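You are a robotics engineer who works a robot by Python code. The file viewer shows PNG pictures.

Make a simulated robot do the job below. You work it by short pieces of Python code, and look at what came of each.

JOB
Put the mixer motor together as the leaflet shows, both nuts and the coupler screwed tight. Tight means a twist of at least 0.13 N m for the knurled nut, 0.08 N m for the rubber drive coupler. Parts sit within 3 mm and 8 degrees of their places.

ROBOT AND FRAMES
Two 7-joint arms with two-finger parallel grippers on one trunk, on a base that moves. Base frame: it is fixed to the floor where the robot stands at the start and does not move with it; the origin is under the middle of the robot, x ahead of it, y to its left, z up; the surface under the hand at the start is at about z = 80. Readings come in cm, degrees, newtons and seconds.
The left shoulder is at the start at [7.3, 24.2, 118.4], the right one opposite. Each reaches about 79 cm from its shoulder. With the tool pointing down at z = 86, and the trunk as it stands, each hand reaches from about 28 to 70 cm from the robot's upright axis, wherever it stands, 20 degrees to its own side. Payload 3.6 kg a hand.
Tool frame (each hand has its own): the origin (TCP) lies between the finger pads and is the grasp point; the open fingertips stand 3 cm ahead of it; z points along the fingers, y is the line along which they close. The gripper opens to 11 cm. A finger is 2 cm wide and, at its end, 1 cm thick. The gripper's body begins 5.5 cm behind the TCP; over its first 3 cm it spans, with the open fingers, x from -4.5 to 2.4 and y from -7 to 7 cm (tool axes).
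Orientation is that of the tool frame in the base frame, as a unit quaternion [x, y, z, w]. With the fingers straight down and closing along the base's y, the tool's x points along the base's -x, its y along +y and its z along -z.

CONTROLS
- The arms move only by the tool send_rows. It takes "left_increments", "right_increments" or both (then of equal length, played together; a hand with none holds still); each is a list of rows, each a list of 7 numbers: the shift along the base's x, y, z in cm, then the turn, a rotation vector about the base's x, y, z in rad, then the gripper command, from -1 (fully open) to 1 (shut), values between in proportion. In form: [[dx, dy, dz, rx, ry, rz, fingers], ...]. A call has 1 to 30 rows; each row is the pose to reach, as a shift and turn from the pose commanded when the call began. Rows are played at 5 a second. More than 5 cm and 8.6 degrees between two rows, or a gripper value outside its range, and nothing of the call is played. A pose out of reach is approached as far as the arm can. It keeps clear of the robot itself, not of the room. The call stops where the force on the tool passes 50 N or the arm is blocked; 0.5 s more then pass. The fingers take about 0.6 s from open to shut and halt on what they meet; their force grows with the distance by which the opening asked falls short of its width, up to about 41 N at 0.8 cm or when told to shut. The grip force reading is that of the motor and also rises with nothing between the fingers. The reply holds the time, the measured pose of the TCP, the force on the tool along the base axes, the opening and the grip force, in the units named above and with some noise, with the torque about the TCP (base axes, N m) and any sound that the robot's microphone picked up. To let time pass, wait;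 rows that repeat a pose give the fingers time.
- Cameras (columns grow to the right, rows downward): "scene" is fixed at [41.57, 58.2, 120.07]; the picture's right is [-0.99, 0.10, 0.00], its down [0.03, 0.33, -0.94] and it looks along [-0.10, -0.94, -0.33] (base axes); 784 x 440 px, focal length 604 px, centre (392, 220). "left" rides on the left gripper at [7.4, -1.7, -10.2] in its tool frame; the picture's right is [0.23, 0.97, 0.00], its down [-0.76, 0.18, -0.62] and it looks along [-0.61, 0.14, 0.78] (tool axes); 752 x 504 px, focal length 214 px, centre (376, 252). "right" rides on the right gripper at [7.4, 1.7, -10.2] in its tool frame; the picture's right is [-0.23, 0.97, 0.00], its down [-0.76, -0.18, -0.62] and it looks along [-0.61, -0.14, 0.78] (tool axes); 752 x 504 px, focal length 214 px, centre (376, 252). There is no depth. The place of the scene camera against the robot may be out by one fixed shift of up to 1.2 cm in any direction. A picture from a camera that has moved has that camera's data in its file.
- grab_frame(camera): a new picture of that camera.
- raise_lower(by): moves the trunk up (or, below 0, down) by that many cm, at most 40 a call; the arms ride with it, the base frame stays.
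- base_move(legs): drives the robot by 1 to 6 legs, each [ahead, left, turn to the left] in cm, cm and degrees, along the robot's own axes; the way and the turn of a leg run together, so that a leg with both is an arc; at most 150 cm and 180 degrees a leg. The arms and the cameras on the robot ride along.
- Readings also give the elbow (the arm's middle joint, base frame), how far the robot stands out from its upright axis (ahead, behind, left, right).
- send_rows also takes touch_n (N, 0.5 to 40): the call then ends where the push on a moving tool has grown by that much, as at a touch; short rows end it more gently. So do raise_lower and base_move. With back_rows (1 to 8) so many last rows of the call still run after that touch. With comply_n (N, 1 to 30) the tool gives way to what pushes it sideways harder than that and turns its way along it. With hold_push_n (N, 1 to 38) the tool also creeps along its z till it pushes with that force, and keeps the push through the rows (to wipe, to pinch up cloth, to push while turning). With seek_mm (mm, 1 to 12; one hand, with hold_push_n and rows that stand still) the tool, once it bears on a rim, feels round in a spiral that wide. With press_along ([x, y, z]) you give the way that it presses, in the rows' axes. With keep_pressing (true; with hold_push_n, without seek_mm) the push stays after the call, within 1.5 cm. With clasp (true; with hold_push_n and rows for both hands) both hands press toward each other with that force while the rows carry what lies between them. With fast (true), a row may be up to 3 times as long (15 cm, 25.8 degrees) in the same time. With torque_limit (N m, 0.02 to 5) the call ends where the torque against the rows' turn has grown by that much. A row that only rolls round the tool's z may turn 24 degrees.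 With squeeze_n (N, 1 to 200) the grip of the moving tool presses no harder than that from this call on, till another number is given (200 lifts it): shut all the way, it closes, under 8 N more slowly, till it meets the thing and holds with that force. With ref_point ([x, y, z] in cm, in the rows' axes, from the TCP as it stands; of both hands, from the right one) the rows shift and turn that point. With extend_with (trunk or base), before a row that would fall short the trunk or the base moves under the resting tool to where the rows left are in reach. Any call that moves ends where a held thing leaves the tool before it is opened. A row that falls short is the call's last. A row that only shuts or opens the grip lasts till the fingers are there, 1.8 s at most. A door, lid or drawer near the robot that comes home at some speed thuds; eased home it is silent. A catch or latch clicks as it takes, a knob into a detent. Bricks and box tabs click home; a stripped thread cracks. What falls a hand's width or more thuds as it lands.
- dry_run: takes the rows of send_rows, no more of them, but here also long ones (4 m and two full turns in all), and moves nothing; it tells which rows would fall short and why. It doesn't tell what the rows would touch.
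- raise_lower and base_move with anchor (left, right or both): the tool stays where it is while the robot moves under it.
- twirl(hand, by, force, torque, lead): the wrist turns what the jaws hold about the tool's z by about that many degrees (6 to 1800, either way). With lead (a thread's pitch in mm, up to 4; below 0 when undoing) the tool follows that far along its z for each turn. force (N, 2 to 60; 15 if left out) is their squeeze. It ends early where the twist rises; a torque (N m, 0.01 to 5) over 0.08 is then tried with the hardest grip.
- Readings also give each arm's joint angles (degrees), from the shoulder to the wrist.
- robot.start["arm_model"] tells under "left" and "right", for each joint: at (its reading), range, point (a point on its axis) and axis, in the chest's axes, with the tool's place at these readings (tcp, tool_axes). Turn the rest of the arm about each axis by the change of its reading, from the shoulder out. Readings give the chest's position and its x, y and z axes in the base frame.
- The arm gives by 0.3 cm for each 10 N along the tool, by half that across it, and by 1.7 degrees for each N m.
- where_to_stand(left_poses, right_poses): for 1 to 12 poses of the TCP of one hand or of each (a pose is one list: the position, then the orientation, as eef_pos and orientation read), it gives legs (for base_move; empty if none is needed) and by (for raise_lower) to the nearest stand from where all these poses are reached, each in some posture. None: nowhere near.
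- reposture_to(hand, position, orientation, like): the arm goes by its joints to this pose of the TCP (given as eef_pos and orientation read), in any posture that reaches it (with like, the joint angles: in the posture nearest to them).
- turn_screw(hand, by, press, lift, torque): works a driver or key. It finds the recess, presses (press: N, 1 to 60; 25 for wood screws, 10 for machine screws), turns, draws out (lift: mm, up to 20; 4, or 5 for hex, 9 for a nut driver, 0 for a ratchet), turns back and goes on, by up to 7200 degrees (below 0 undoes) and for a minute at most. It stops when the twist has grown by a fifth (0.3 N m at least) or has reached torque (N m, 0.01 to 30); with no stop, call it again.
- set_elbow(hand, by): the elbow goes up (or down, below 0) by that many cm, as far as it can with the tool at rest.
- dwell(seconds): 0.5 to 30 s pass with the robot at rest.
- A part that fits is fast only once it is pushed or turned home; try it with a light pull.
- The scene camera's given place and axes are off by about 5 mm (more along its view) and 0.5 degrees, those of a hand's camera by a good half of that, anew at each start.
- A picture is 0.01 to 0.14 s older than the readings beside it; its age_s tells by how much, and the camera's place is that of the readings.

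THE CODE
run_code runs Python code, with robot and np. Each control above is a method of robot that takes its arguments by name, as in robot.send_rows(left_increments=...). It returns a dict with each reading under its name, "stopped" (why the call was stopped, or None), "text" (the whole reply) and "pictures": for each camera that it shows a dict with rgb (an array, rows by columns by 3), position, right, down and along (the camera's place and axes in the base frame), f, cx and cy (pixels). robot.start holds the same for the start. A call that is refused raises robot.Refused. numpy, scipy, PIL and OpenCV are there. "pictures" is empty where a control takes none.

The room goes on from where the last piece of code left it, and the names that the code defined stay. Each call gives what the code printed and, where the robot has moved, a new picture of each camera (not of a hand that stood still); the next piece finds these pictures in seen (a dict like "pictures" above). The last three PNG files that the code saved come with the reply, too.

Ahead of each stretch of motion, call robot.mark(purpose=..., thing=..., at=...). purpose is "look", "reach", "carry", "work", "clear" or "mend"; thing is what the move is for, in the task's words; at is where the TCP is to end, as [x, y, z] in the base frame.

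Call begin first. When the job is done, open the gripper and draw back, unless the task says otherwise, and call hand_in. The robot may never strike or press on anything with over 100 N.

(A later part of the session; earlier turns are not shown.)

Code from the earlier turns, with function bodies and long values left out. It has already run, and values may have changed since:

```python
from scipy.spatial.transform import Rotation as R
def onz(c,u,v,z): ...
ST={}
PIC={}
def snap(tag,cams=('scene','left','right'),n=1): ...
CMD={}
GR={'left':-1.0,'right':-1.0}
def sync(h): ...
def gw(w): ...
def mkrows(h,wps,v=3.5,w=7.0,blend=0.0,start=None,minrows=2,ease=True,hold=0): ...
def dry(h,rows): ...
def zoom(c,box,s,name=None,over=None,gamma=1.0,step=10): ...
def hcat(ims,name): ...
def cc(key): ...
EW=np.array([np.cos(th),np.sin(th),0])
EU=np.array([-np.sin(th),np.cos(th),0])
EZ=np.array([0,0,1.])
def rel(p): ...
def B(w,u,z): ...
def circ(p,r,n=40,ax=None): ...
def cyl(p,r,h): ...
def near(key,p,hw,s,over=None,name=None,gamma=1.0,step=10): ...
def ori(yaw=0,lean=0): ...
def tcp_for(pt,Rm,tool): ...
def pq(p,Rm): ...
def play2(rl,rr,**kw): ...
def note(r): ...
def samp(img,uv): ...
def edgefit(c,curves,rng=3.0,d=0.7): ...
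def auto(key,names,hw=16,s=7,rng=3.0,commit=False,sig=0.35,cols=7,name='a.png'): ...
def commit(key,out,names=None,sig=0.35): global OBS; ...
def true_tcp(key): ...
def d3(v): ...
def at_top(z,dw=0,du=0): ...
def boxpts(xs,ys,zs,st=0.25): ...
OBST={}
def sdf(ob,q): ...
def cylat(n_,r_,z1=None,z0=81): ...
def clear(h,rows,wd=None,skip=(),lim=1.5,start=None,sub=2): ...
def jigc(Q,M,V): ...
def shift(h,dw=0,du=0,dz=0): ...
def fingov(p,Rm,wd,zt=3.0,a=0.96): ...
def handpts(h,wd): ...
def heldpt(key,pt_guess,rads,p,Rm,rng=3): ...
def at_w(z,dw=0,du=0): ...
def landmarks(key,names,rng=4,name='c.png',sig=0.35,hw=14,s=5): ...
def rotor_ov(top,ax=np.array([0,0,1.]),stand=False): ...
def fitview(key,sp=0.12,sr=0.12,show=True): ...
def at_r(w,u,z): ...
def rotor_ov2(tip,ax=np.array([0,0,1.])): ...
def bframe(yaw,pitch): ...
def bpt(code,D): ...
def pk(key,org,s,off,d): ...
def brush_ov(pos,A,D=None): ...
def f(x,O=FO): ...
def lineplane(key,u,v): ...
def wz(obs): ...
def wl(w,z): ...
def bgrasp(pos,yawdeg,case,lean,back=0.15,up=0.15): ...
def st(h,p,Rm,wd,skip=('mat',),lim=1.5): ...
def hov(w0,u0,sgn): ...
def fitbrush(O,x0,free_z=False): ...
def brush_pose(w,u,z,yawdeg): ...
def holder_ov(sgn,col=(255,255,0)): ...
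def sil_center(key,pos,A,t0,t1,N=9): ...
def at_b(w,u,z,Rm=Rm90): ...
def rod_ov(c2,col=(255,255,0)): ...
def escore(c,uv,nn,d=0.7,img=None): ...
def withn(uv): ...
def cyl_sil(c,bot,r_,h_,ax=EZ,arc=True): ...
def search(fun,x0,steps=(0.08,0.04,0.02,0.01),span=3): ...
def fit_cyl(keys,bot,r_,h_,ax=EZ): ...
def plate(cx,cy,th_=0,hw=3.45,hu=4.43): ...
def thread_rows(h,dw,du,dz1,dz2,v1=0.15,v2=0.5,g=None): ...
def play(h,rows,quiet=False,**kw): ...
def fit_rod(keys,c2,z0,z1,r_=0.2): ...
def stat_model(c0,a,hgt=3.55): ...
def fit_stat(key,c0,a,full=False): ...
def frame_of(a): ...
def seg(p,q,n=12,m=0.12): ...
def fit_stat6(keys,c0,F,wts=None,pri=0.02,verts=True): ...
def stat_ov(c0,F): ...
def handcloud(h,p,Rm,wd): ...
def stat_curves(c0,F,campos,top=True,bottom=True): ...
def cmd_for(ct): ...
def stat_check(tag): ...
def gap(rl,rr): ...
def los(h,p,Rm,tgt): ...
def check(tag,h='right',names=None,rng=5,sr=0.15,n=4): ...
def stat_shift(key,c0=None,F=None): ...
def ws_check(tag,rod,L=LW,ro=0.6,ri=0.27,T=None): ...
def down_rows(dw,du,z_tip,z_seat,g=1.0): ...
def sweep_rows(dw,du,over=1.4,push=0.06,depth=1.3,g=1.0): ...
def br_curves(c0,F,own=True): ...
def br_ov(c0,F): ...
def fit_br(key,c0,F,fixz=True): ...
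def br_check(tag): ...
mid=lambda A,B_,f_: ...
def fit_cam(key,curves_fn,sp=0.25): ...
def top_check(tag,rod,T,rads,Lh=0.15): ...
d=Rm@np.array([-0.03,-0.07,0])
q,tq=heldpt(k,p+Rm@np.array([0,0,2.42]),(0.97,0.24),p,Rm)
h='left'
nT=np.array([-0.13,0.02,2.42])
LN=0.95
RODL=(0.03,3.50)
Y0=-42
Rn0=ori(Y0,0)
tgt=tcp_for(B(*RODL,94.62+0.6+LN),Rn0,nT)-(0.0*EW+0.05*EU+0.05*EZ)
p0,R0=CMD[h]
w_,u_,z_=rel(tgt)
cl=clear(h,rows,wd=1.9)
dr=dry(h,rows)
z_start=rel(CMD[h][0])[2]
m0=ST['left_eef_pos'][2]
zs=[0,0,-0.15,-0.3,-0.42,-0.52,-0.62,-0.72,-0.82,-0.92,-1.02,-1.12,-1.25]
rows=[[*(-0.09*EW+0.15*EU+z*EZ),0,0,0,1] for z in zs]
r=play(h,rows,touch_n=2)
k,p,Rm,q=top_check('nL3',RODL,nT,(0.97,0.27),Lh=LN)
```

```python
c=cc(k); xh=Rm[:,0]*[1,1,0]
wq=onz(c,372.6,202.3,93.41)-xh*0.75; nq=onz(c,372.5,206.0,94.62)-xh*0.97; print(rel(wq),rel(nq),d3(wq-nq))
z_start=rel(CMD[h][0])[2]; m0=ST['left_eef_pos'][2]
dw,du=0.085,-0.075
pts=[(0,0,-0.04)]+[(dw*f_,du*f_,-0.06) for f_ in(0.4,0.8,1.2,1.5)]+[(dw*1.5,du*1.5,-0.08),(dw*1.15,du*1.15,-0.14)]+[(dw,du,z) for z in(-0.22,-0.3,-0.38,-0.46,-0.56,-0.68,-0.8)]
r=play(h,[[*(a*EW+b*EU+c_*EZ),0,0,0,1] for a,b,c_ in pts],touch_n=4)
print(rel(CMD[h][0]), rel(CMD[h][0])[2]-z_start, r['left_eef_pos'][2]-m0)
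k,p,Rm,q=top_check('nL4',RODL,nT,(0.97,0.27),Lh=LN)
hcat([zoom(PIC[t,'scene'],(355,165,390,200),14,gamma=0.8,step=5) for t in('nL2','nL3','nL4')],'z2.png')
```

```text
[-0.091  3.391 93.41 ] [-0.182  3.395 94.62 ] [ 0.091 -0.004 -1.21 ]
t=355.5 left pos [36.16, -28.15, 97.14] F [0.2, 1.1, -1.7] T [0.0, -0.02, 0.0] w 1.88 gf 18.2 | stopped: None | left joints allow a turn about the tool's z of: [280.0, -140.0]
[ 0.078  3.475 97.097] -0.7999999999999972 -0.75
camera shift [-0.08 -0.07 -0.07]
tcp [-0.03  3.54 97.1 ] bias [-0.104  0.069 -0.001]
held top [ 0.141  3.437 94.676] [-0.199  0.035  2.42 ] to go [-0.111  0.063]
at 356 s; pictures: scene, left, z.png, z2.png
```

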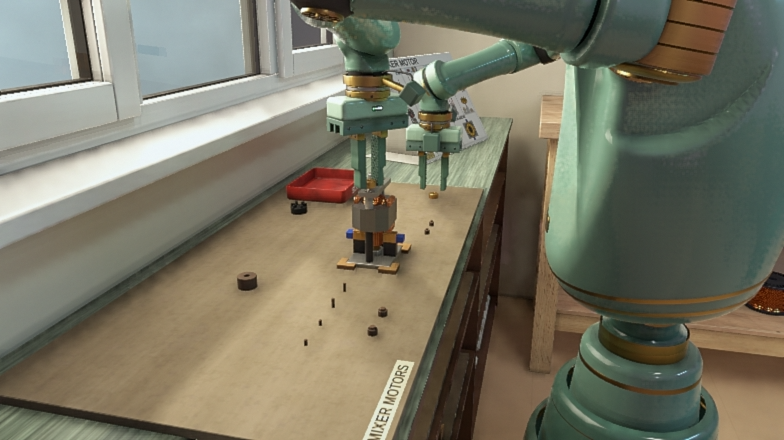

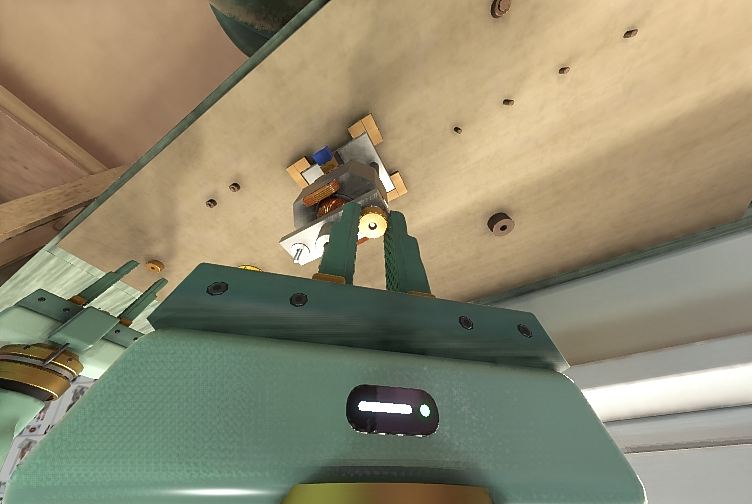

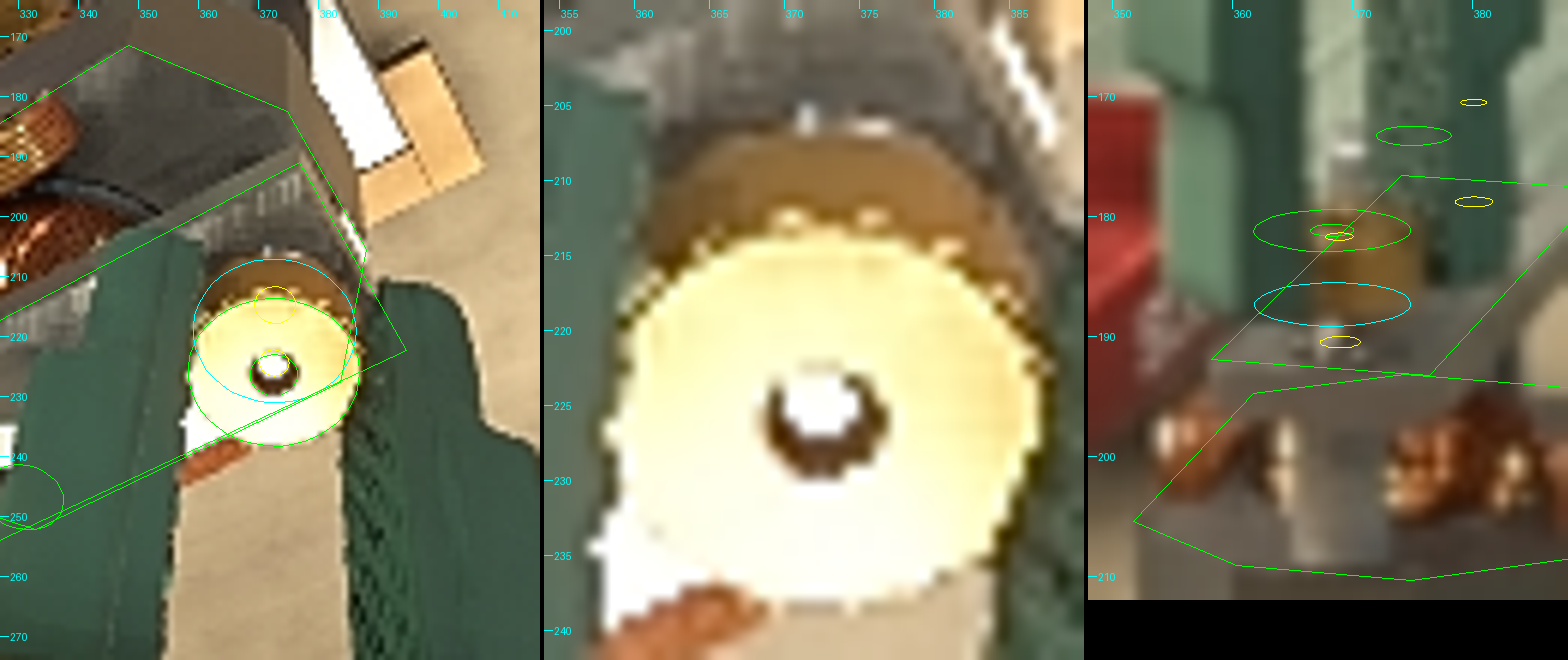

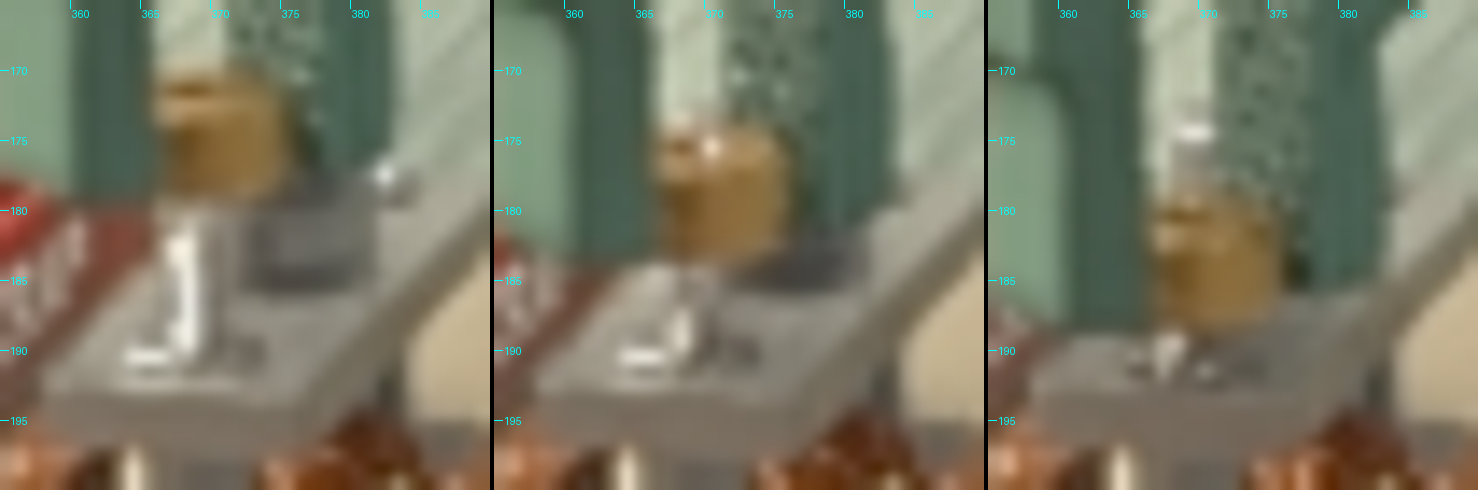

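```python
z_start=rel(CMD[h][0])[2]; m0=ST['left_eef_pos'][2]
r=play(h,[[0,0,z,0,0,0,1] for z in np.arange(-0.08,-0.75,-0.08)],touch_n=4)
print(rel(CMD[h][0]), rel(CMD[h][0])[2]-z_start, r['left_eef_pos'][2]-m0)
k,p,Rm,q=top_check('nL5',RODL,nT,(0.97,0.27),Lh=LN)
hcat([zoom(PIC[t,'scene'],(355,165,390,200),14,gamma=0.8,step=5) for t in('nL3','nL4','nL5')],'z2.png')
```

```text
t=356.7 left pos [36.17, -28.15, 97.14] F [-1.4, 0.4, 1.3] T [0.04, -0.03, -0.02] w 1.87 gf 17.9 | stopped: stopped in row 3 (left hand): the force on the tool changed by as much as was asked; the commanded pose now lies on the row's line, as far along as the tool got | left joints allow a turn about the tool's z of: [280.0, -140.0] / stopped in row 3 (left hand): the force on the tool changed by as much as was asked; the commanded pose now lies on the row's line, as far along as the tool got
[ 0.059  3.607 97.161] 0.06411432825392183 0.0
camera shift [-0.11 -0.05 -0.13]
tcp [-0.05  3.56 97.03] bias [-0.11 -0.05 -0.13]
held top [ 0.077  3.466 94.611] [-0.162  0.02   2.42 ] to go [-0.047  0.034]
at 357 s; pictures: scene, z.png, z2.png
```

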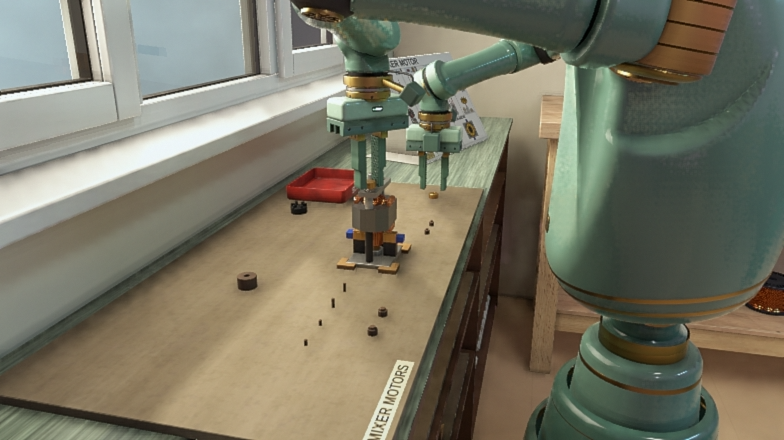

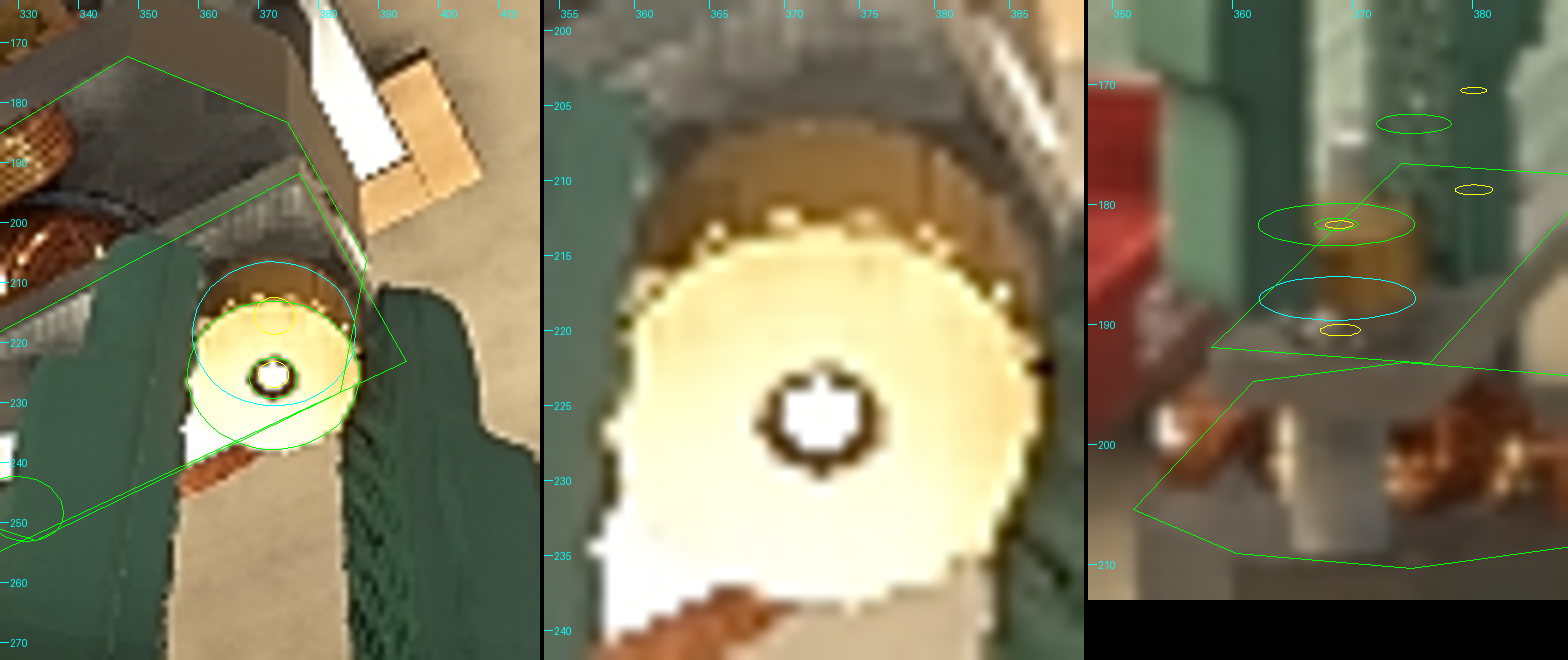

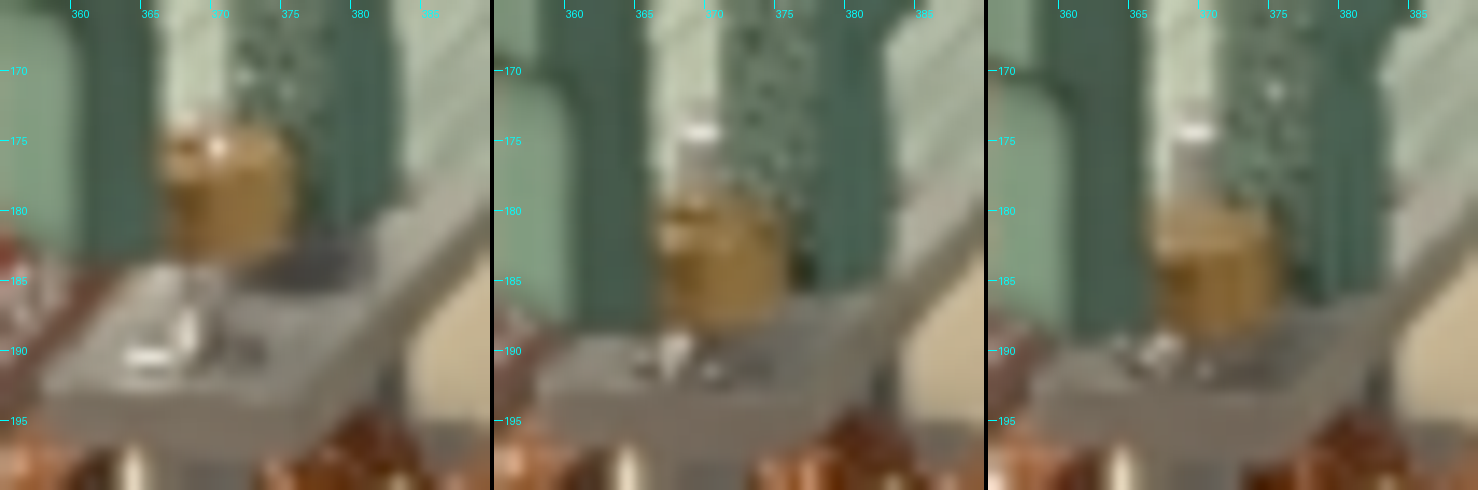

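```python
h='left'
def arc_rows(h,cen,deg,dz0=0.0,dz1=0.0,g=1.0,step=8.2,g1=None,shift_=np.zeros(3)):
    """turn about the vertical through cen; deg>0 is anticlockwise from above"""
    p0,R0=CMD[h]; n=int(np.ceil(abs(deg)/step)); rows=[]
    for i in range(1,n+1):
        f_=i/n; rv=EZ*np.radians(deg*f_); pp=cen+R.from_rotvec(rv).as_matrix()@(p0-cen)+EZ*(dz0+(dz1-dz0)*f_)+shift_*f_
        rows.append([*(pp-p0),*rv,g])
    return np.array(rows)
def yaw_of(Rm):
    x=d3(Rm[:,0]); return (np.degrees(np.arctan2(x[1],x[0]))-180+180)%360-180
p0,R0=CMD[h]; print(yaw_of(R0),np.degrees(d3(R0[:,2])[:2]))
cen=p0+R0@np.array([-0.14,0.02,0])
rows=arc_rows(h,cen,-92,-0.06,-0.09)
rows=np.vstack([rows,rows[-1:],rows[-1:]])
print(clear(h,rows,wd=1.9,lim=0.8))
robot.mark(purpose='work',thing='first knurled nut: screw it tight',at=(p0-EZ*0.3).tolist())
m0=ST['left_eef_pos'][2]
r=play(h,rows,torque_limit=0.1)
print(r.get('left_mean force'),r['left_eef_pos'][2]-m0,yaw_of(CMD[h][1]))
snap('nL6',n=4)
hcat([zoom(PIC['nL6','left'],(340,180,410,260),7,gamma=0.9)]+[zoom(PIC[t,'scene'],(355,165,390,200),14,gamma=0.8,step=5) for t in('nL5','nL6')],'z2.png')
```

```text
-41.68654699307078 [-0.152  0.024]
[(0.28, ('bossP', 'tip'), 0.0), (0.57, ('bridge', 'tip'), 14.0), (0.66, ('rodL', 'tip'), 4.0), (0.79, ('shaft', 'fing'), 0.0)]
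t=359.7 left pos [36.39, -28.23, 97.11] F [-3.4, 1.5, 1.8] T [0.0, 0.06, 0.03] w 1.87 gf 18.2 | stopped: None | left joints allow a turn about the tool's z of: [190.0, -230.0]
[-3.04, 1.11, 1.12] -0.030000000000001137 -133.6865469930708
at 360 s; pictures: scene, left, z2.png
```

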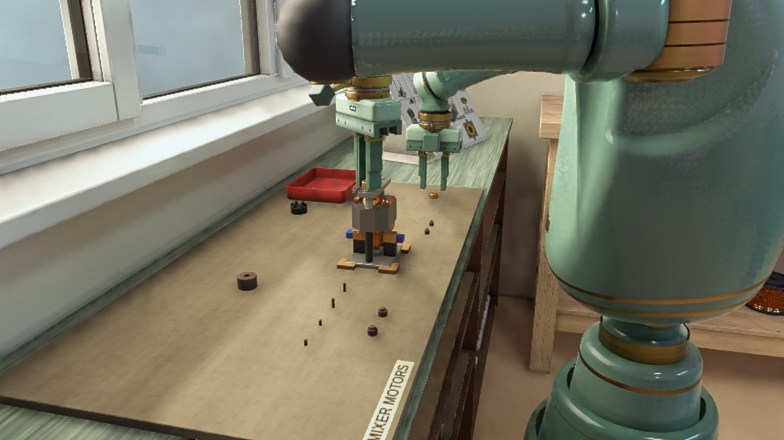

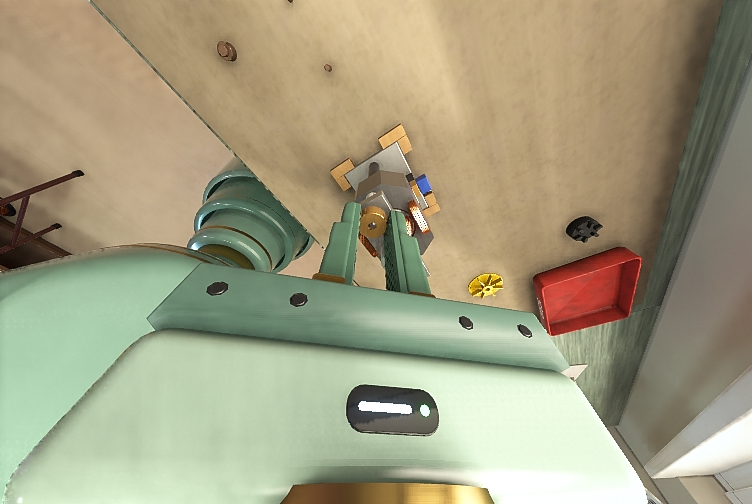

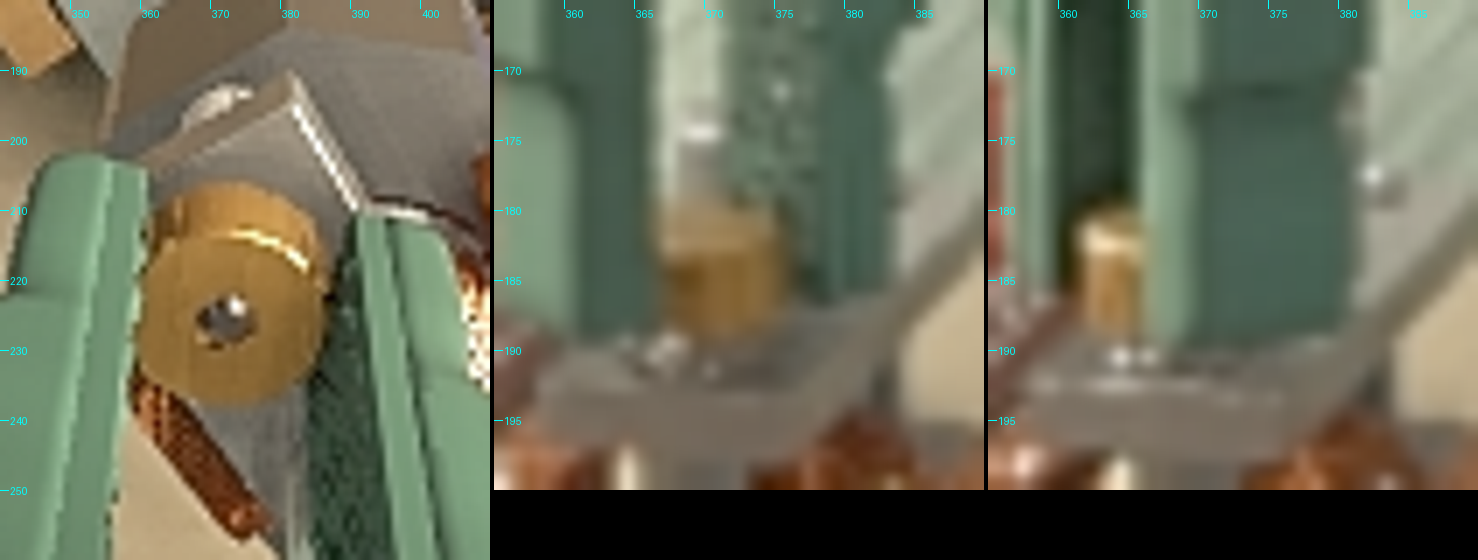

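```python
h='left'
g1=gw(2.7); d=-0.22*EW
rows=[[*d,0,0,0,1],[*d,0,0,0,g1]]+[[*d,*(EZ*np.radians(a)),g1] for a in(22,44,66,88)]
try:
    r=play(h,rows)
except robot.Refused as e:
    print('refused',e)
t0=ST['clock']; print(yaw_of(CMD[h][1]))
r=note(robot.twirl(hand=h,by=100,force=15,torque=0.2,lead=0.8)); sync(h)
print(r['text']); print('yaw',yaw_of(CMD[h][1]),'dt',r['clock']-t0)
snap('nL7',n=4)
hcat([zoom(PIC['nL7','left'],(340,180,410,260),7,gamma=0.9)]+[zoom(PIC[t,'scene'],(355,165,390,200),14,gamma=0.8,step=5) for t in('nL6','nL7')],'z2.png')
```

```text
t=361.5 left pos [36.32, -28.23, 96.96] F [-1.3, 0.0, 0.4] T [0.02, -0.02, -0.04] w 2.70 gf 0.0 | stopped: None | left joints allow a turn about the tool's z of: [280.0, -150.0]
-45.686546993070806
clock: 368.4
left_eef_pos: [36.37, -28.25, 97.0]
left_orientation: [0.992, 0.127, -0.002, -0.002]
left_contact_force: [-0.7, -0.7, 0.4]
left_mean force: [0.12, 0.08, -0.57]
left_torque: [-0.03, 0.0, 0.0]
left_gripper_width: 2.97
left_gripper_force: 0.1
left_joint angles: [98.6, 20.8, -93.7, 108.1, 122.2, -104.9, -25.6]
left_elbow: [42.02, 0.19, 117.67]
right_eef_pos: [20.26, -63.53, 86.07]
right_orientation: [-0.579, 0.816, 0.001, -0.002]
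right_contact_force: [-0.1, -0.2, 1.0]
right_mean force: [0.15, 0.24, 0.0]
right_torque: [-0.03, 0.0, 0.02]
right_gripper_width: 3.2
right_gripper_force: 0.0
right_joint angles: [68.6, 73.4, -81.4, 119.4, 99.9, -91.8, -15.5]
right_elbow: [-5.23, -74.12, 112.56]
trunk travel left (down, up): [-29.7, 46.6]
robot x, y, heading: [-4.61, -17.99, -19.6]
stands out: [49.4, 29.6, 38.0, 60.0]
chest position: [0.71, -19.82, 118.31]
chest axes: [[0.9315, -0.331, -0.1508], [0.3349, 0.9423, 0.0002], [0.142, -0.0507, 0.9886]]
fingers rolled: 100.0
strokes: 2
yaw -146.01890961911548 dt 6.899999999999977
at 368 s; pictures: scene, left, z2.png
```

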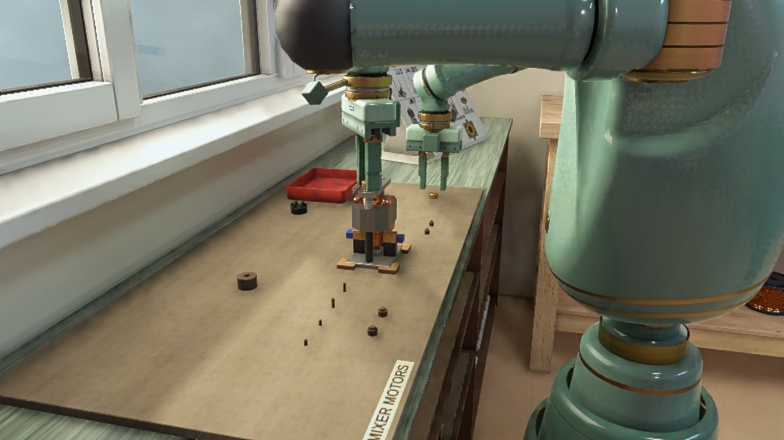

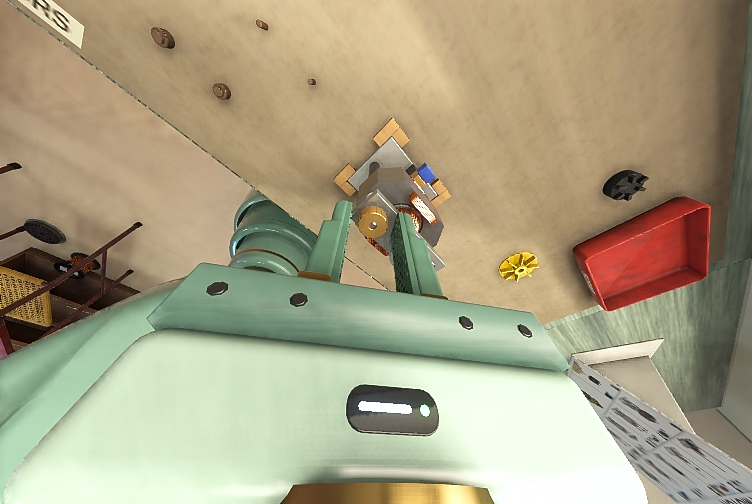

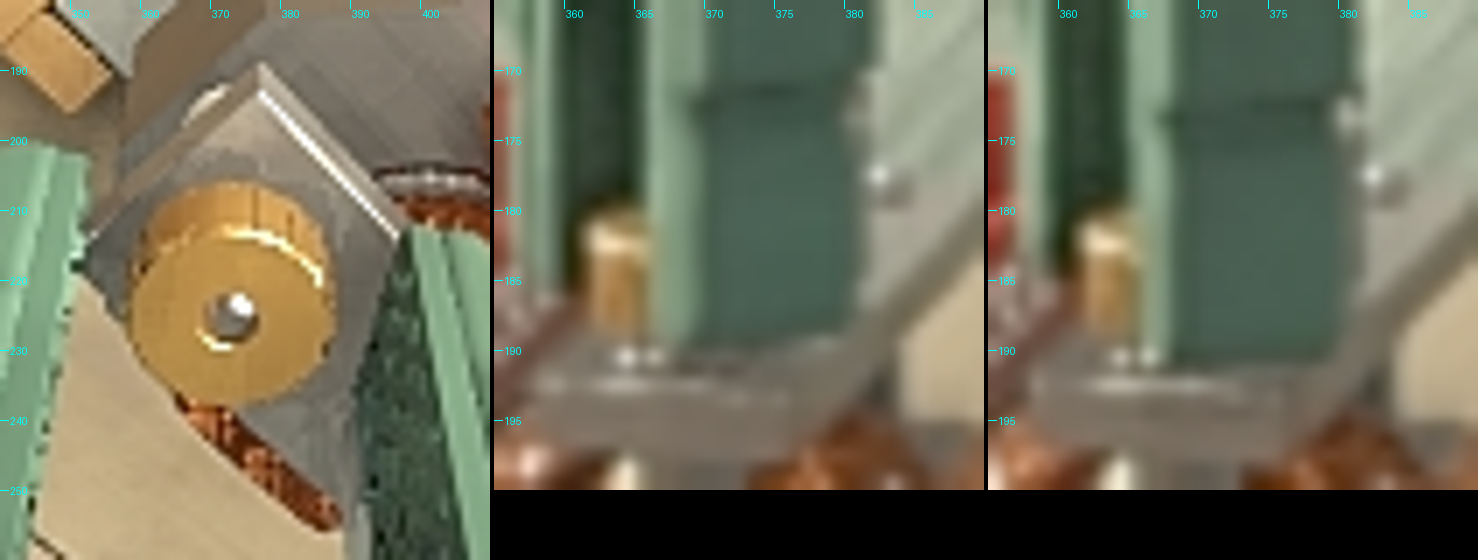

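```python
h='left'
def roll_rows(a0,a1,g,d=np.zeros(3),step=23.6):
    n=int(np.ceil(abs(a1-a0)/step)); return [[*d,*(EZ*np.radians(a0+(a1-a0)*i/n)),g] for i in range(1,n+1)]
def stroke(h,ystart,deg=94,wopen=2.6,sq=10,tl=0.07,d=np.zeros(3),sign=-1,step=23.6):
    """roll back with open fingers to ystart, shut, turn by deg (sign -1: clockwise from above); ends shut"""
    y=yaw_of(CMD[h][1]); back=(ystart-y+180)%360-180; g=gw(wopen); rows=[]
    if GR[h]>0.9: rows.append([0,0,0,0,0,0,g])
    if np.linalg.norm(d)>0: rows.append([*d,0,0,0,g])
    if abs(back)>1: rows+=roll_rows(0,back,g,d)
    else: back=0
    rows.append([*d,*(EZ*np.radians(back)),1])
    r=play(h,rows,quiet=True,squeeze_n=sq)
    f0=np.array(r[h+'_contact_force']); t0=r[h+'_torque'][2]; w0=r[h+'_gripper_width']
    r=play(h,roll_rows(0,sign*deg,1,step=step),quiet=True,torque_limit=tl)
    print('t=%.1f'%r['clock'],'w',w0,'gf',r[h+'_gripper_force'],'F0',d3(f0).round(1),'F1',d3(np.array(r[h+'_contact_force'])).round(1),'Tz',t0,r[h+'_torque'][2],'z',r[h+'_eef_pos'][2],'yaw %.0f'%yaw_of(CMD[h][1]),r['stopped'],r.get('heard',''))
    return r
r=stroke(h,-43,d=-0.2*EZ-0.06*EW)
for i in range(2):
    if r['stopped']: break
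    r=stroke(h,-43)
snap('nL8',n=4)
hcat([zoom(PIC['nL8','left'],(340,180,410,260),7,gamma=0.9)]+[zoom(PIC[t,'scene'],(355,165,390,200),14,gamma=0.8,step=5) for t in('nL6','nL8')],'z2.png')
```

```text
t=372.0 w 1.95 gf 6.9 F0 [ 0.1  1.2 -0.9] F1 [1.1 1.2 0.9] Tz -0.01 -0.01 z 96.85 yaw -137 None 
t=375.8 w 1.95 gf 11.7 F0 [ 2.  -1.1  0.7] F1 [ 2.6 -1.2  0.8] Tz 0.01 -0.03 z 96.87 yaw -137 None 
t=379.8 w 1.93 gf 7.8 F0 [-1.8  0.2  0. ] F1 [1.4 1.  1.5] Tz -0.03 0.0 z 96.86 yaw -137 None
at 380 s; pictures: scene, left, z2.png
```

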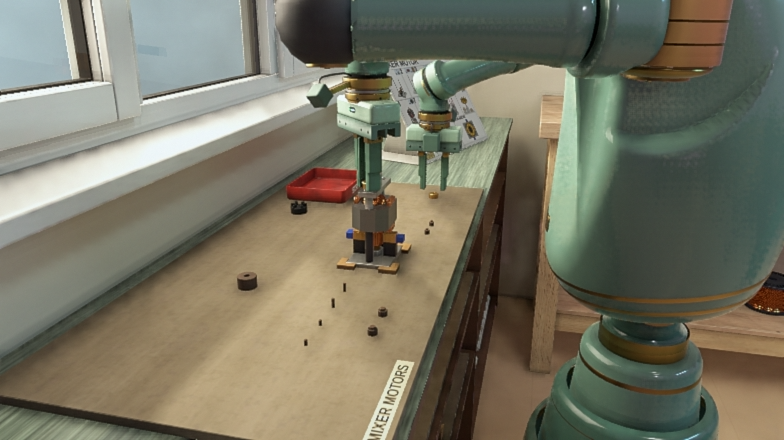

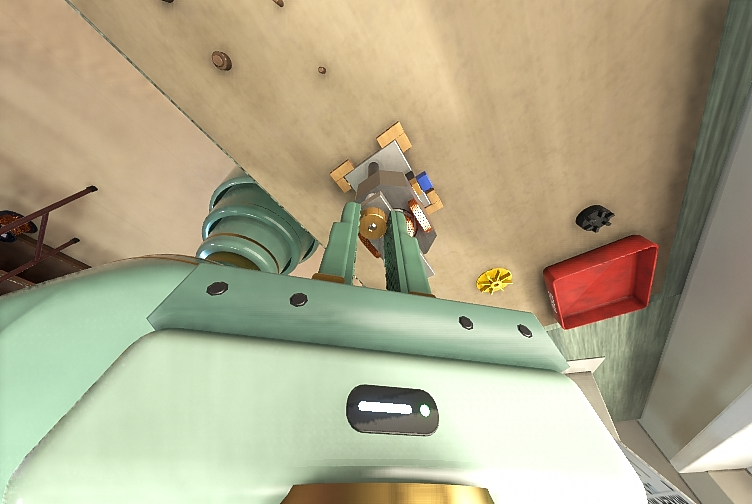

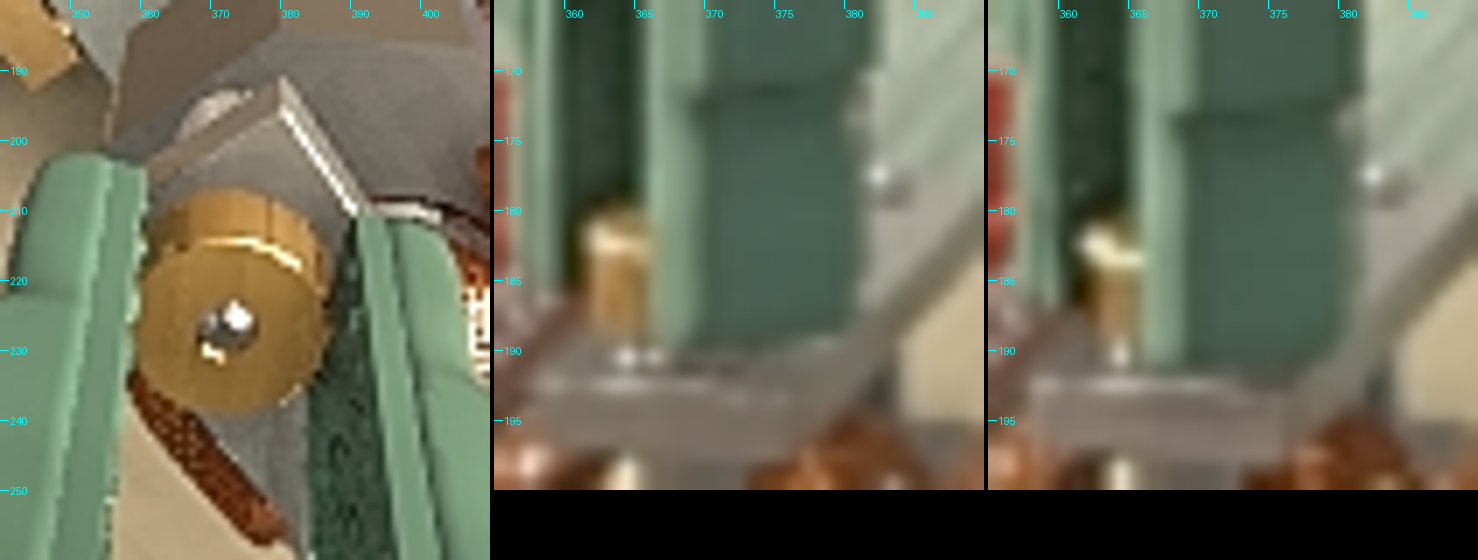

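```python
h='left'
for i in range(8):
    r=stroke(h,-43,d=(0.07*EW if i==0 else np.zeros(3)))
    if r['stopped'] or r['left_torque'][2]>0.07: break
snap('nL9',n=4)
hcat([zoom(PIC['nL9','left'],(340,180,410,260),7,gamma=0.9)]+[zoom(PIC[t,'scene'],(355,165,390,200),14,gamma=0.8,step=5) for t in('nL8','nL9')],'z2.png')
```

```text
t=383.8 w 1.9 gf 10.4 F0 [-1.4 -2.2  2.2] F1 [-0.4 -1.5  0.9] Tz 0.02 0.03 z 96.87 yaw -137 None 
t=387.7 w 1.88 gf 10.1 F0 [-0.  -1.7 -0.4] F1 [-0.5 -4.  -0.3] Tz -0.02 0.04 z 96.88 yaw -137 None 
t=391.3 w 1.88 gf 8.4 F0 [-0.2 -3.1  0.5] F1 [-3.6 -1.3  0.2] Tz 0.03 -0.02 z 96.89 yaw -137 None 
t=395.0 w 1.93 gf 7.1 F0 [-1.9 -0.3  1.2] F1 [-1.7 -0.4  1.5] Tz -0.04 -0.03 z 96.89 yaw -137 None 
t=398.4 w 1.92 gf 8.6 F0 [-1.6 -0.6  0.4] F1 [-2.3  0.9  0.3] Tz 0.0 0.01 z 96.88 yaw -137 None 
t=402.2 w 1.92 gf 8.3 F0 [-1.2 -0.1  0. ] F1 [-2.1  0.1 -0.6] Tz 0.0 0.01 z 96.76 yaw -137 None 
t=406.2 w 1.88 gf 8.2 F0 [-0.3 -2.3  1.6] F1 [-2.1 -2.5  0.8] Tz -0.02 0.06 z 97.1 yaw -137 None 
t=409.8 w 1.9 gf 8.0 F0 [-1.8 -0.5  1.9] F1 [-1.9 -2.5  1. ] Tz 0.0 0.06 z 96.99 yaw -137 None
at 410 s; pictures: scene, z2.png
```

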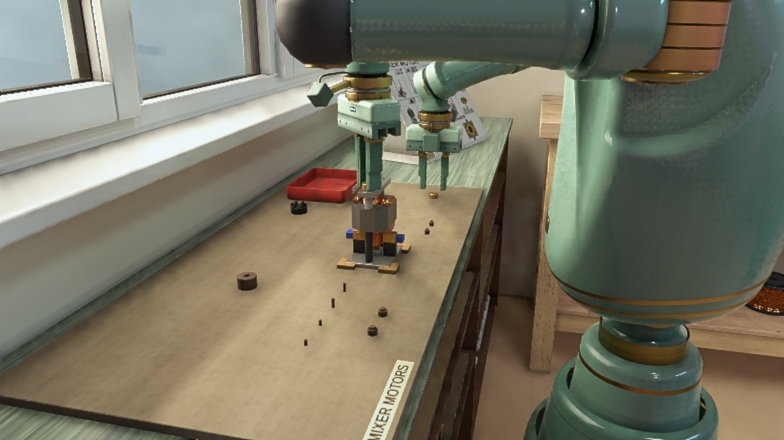

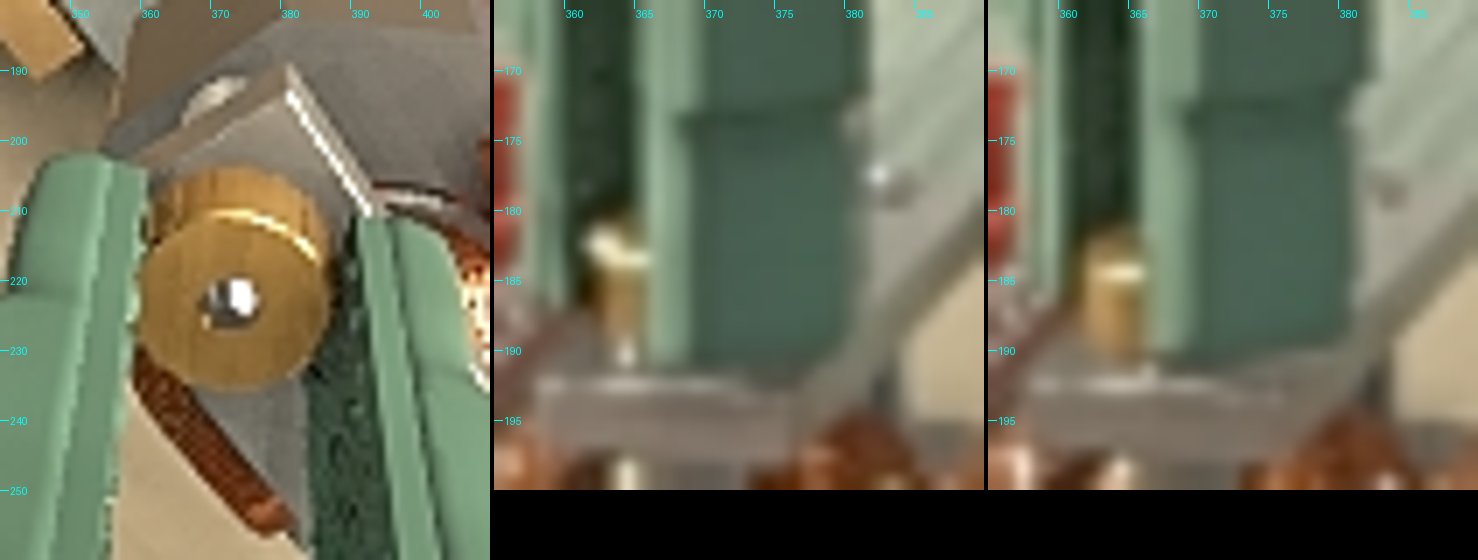

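```python
g=robot.grab_frame(camera='left'); print([k_ for k_ in g]); print(g['text'][:600])
h='left'
r=stroke(h,-43,d=-0.08*EW-0.12*EU-0.12*EZ,step=12)
snap('nL10',n=4)
hcat([zoom(PIC['nL10','left'],(340,180,410,260),7,gamma=0.9)]+[zoom(PIC[t,'scene'],(355,165,390,200),14,gamma=0.8,step=5) for t in('nL9','nL10')],'z2.png')
```

```text
['stopped', 'text', 'taken', 'pictures']
taken
t=414.5 w 1.89 gf 10.7 F0 [ 2.2  0.7 -0.1] F1 [-1.5  1.4 -0.1] Tz 0.02 0.02 z 96.59 yaw -137 None
at 414 s; pictures: scene, z2.png
```

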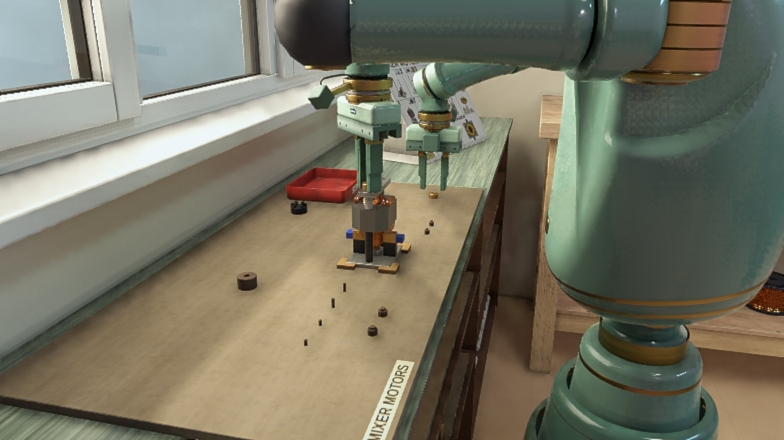

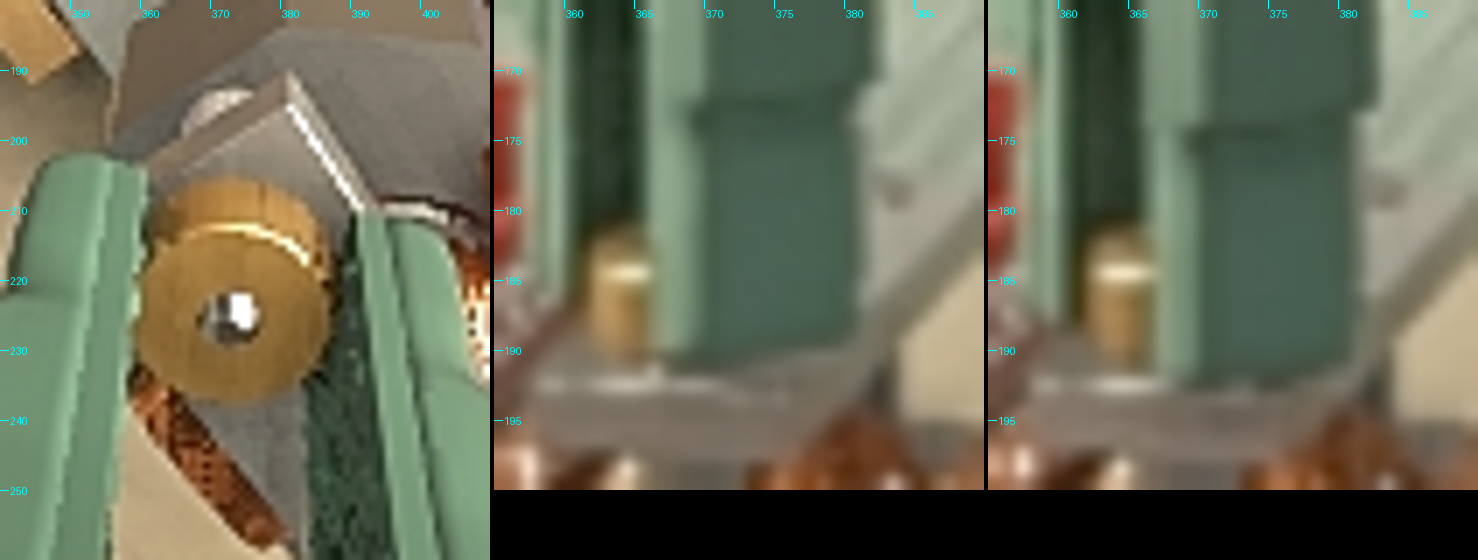

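```python
h='left'
r=stroke(h,-43,d=0.12*EZ+0.04*EU,step=7,sq=25,tl=0.08)
print(r['left_torque'])
snap('nL11',n=4)
hcat([zoom(PIC['nL11','left'],(340,180,410,260),7,gamma=0.9)]+[zoom(PIC[t,'scene'],(355,165,390,200),14,gamma=0.8,step=5) for t in('nL10','nL11')],'z2.png')
```

```text
t=420.1 w 1.89 gf 23.0 F0 [1.9 3.3 1.6] F1 [ 0.3  4.5 -0.2] Tz 0.03 0.02 z 96.81 yaw -137 None 
[0.07, -0.02, 0.02]
at 420 s; pictures: scene, z2.png
```

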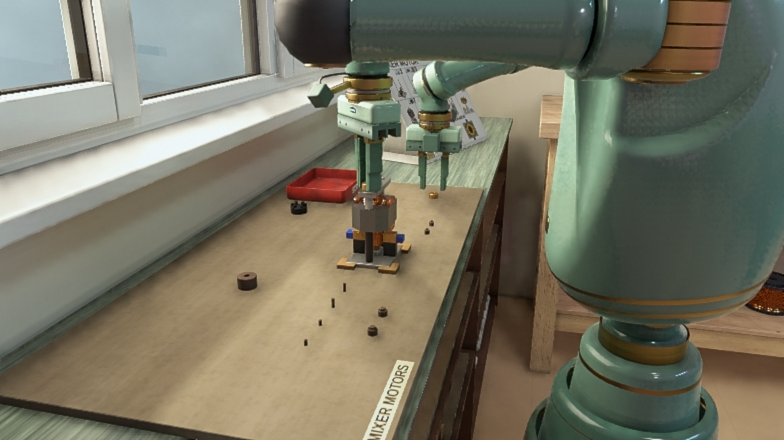

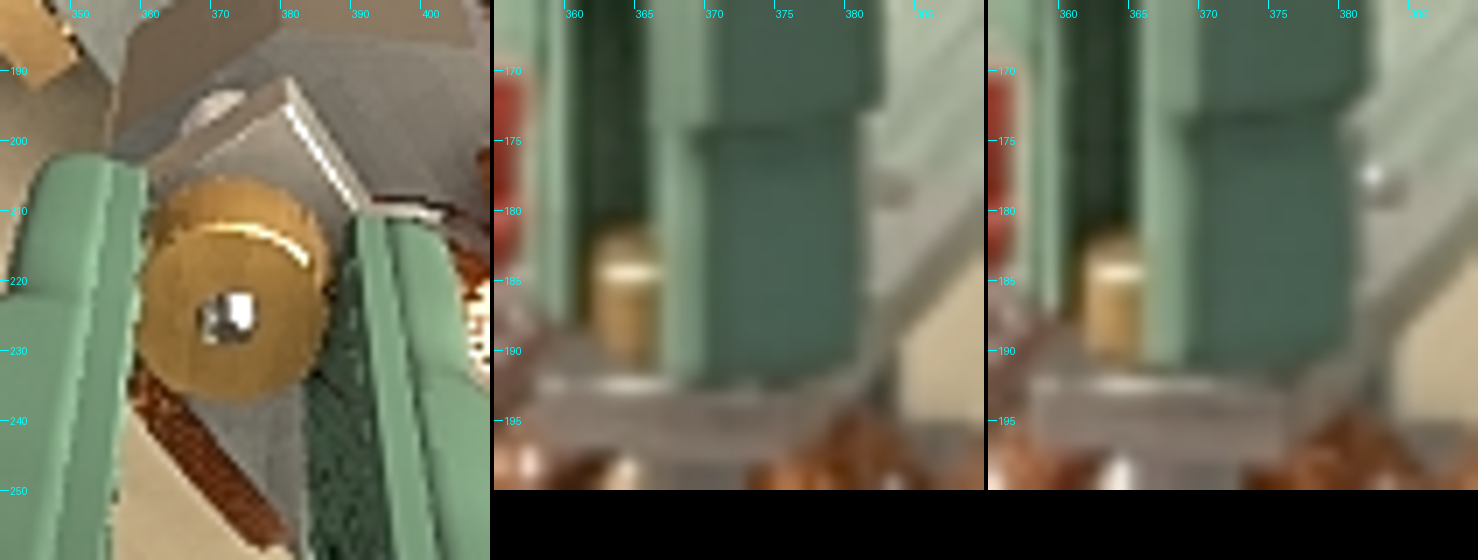

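```python
h='left'
def ease(h,r,zt=None,gain=0.55):
    F=np.array(r[h+'_contact_force']); d=F*[1,1,0]/13*gain
    if np.linalg.norm(d)<0.05: d=np.zeros(3)
    if zt is not None:
        dz=zt-r[h+'_eef_pos'][2]
        if abs(dz)>0.1: d=d+EZ*dz*0.7
    return d
for i in range(5):
    r=stroke(h,-43,d=ease(h,r,96.8),step=11,sq=20,tl=0.08)
    if r['stopped'] or r['left_torque'][2]>0.08: break
print(r['left_torque'])
snap('nL12',n=4)
hcat([zoom(PIC['nL12','left'],(340,180,410,260),7,gamma=0.9)]+[zoom(PIC[t,'scene'],(355,165,390,200),14,gamma=0.8,step=5) for t in('nL11','nL12')],'z2.png')
```

```text
t=425.4 w 1.86 gf 19.2 F0 [-1.2 -2.1 -0.5] F1 [ 0.  -2.8  1.3] Tz -0.02 -0.05 z 96.7 yaw -127 stopped in row 9 (left hand): the torque grew by the amount asked; the commanded pose is now the measured one 
[-0.1, 0.0, -0.05]
at 425 s; pictures: scene, left, z2.png
```

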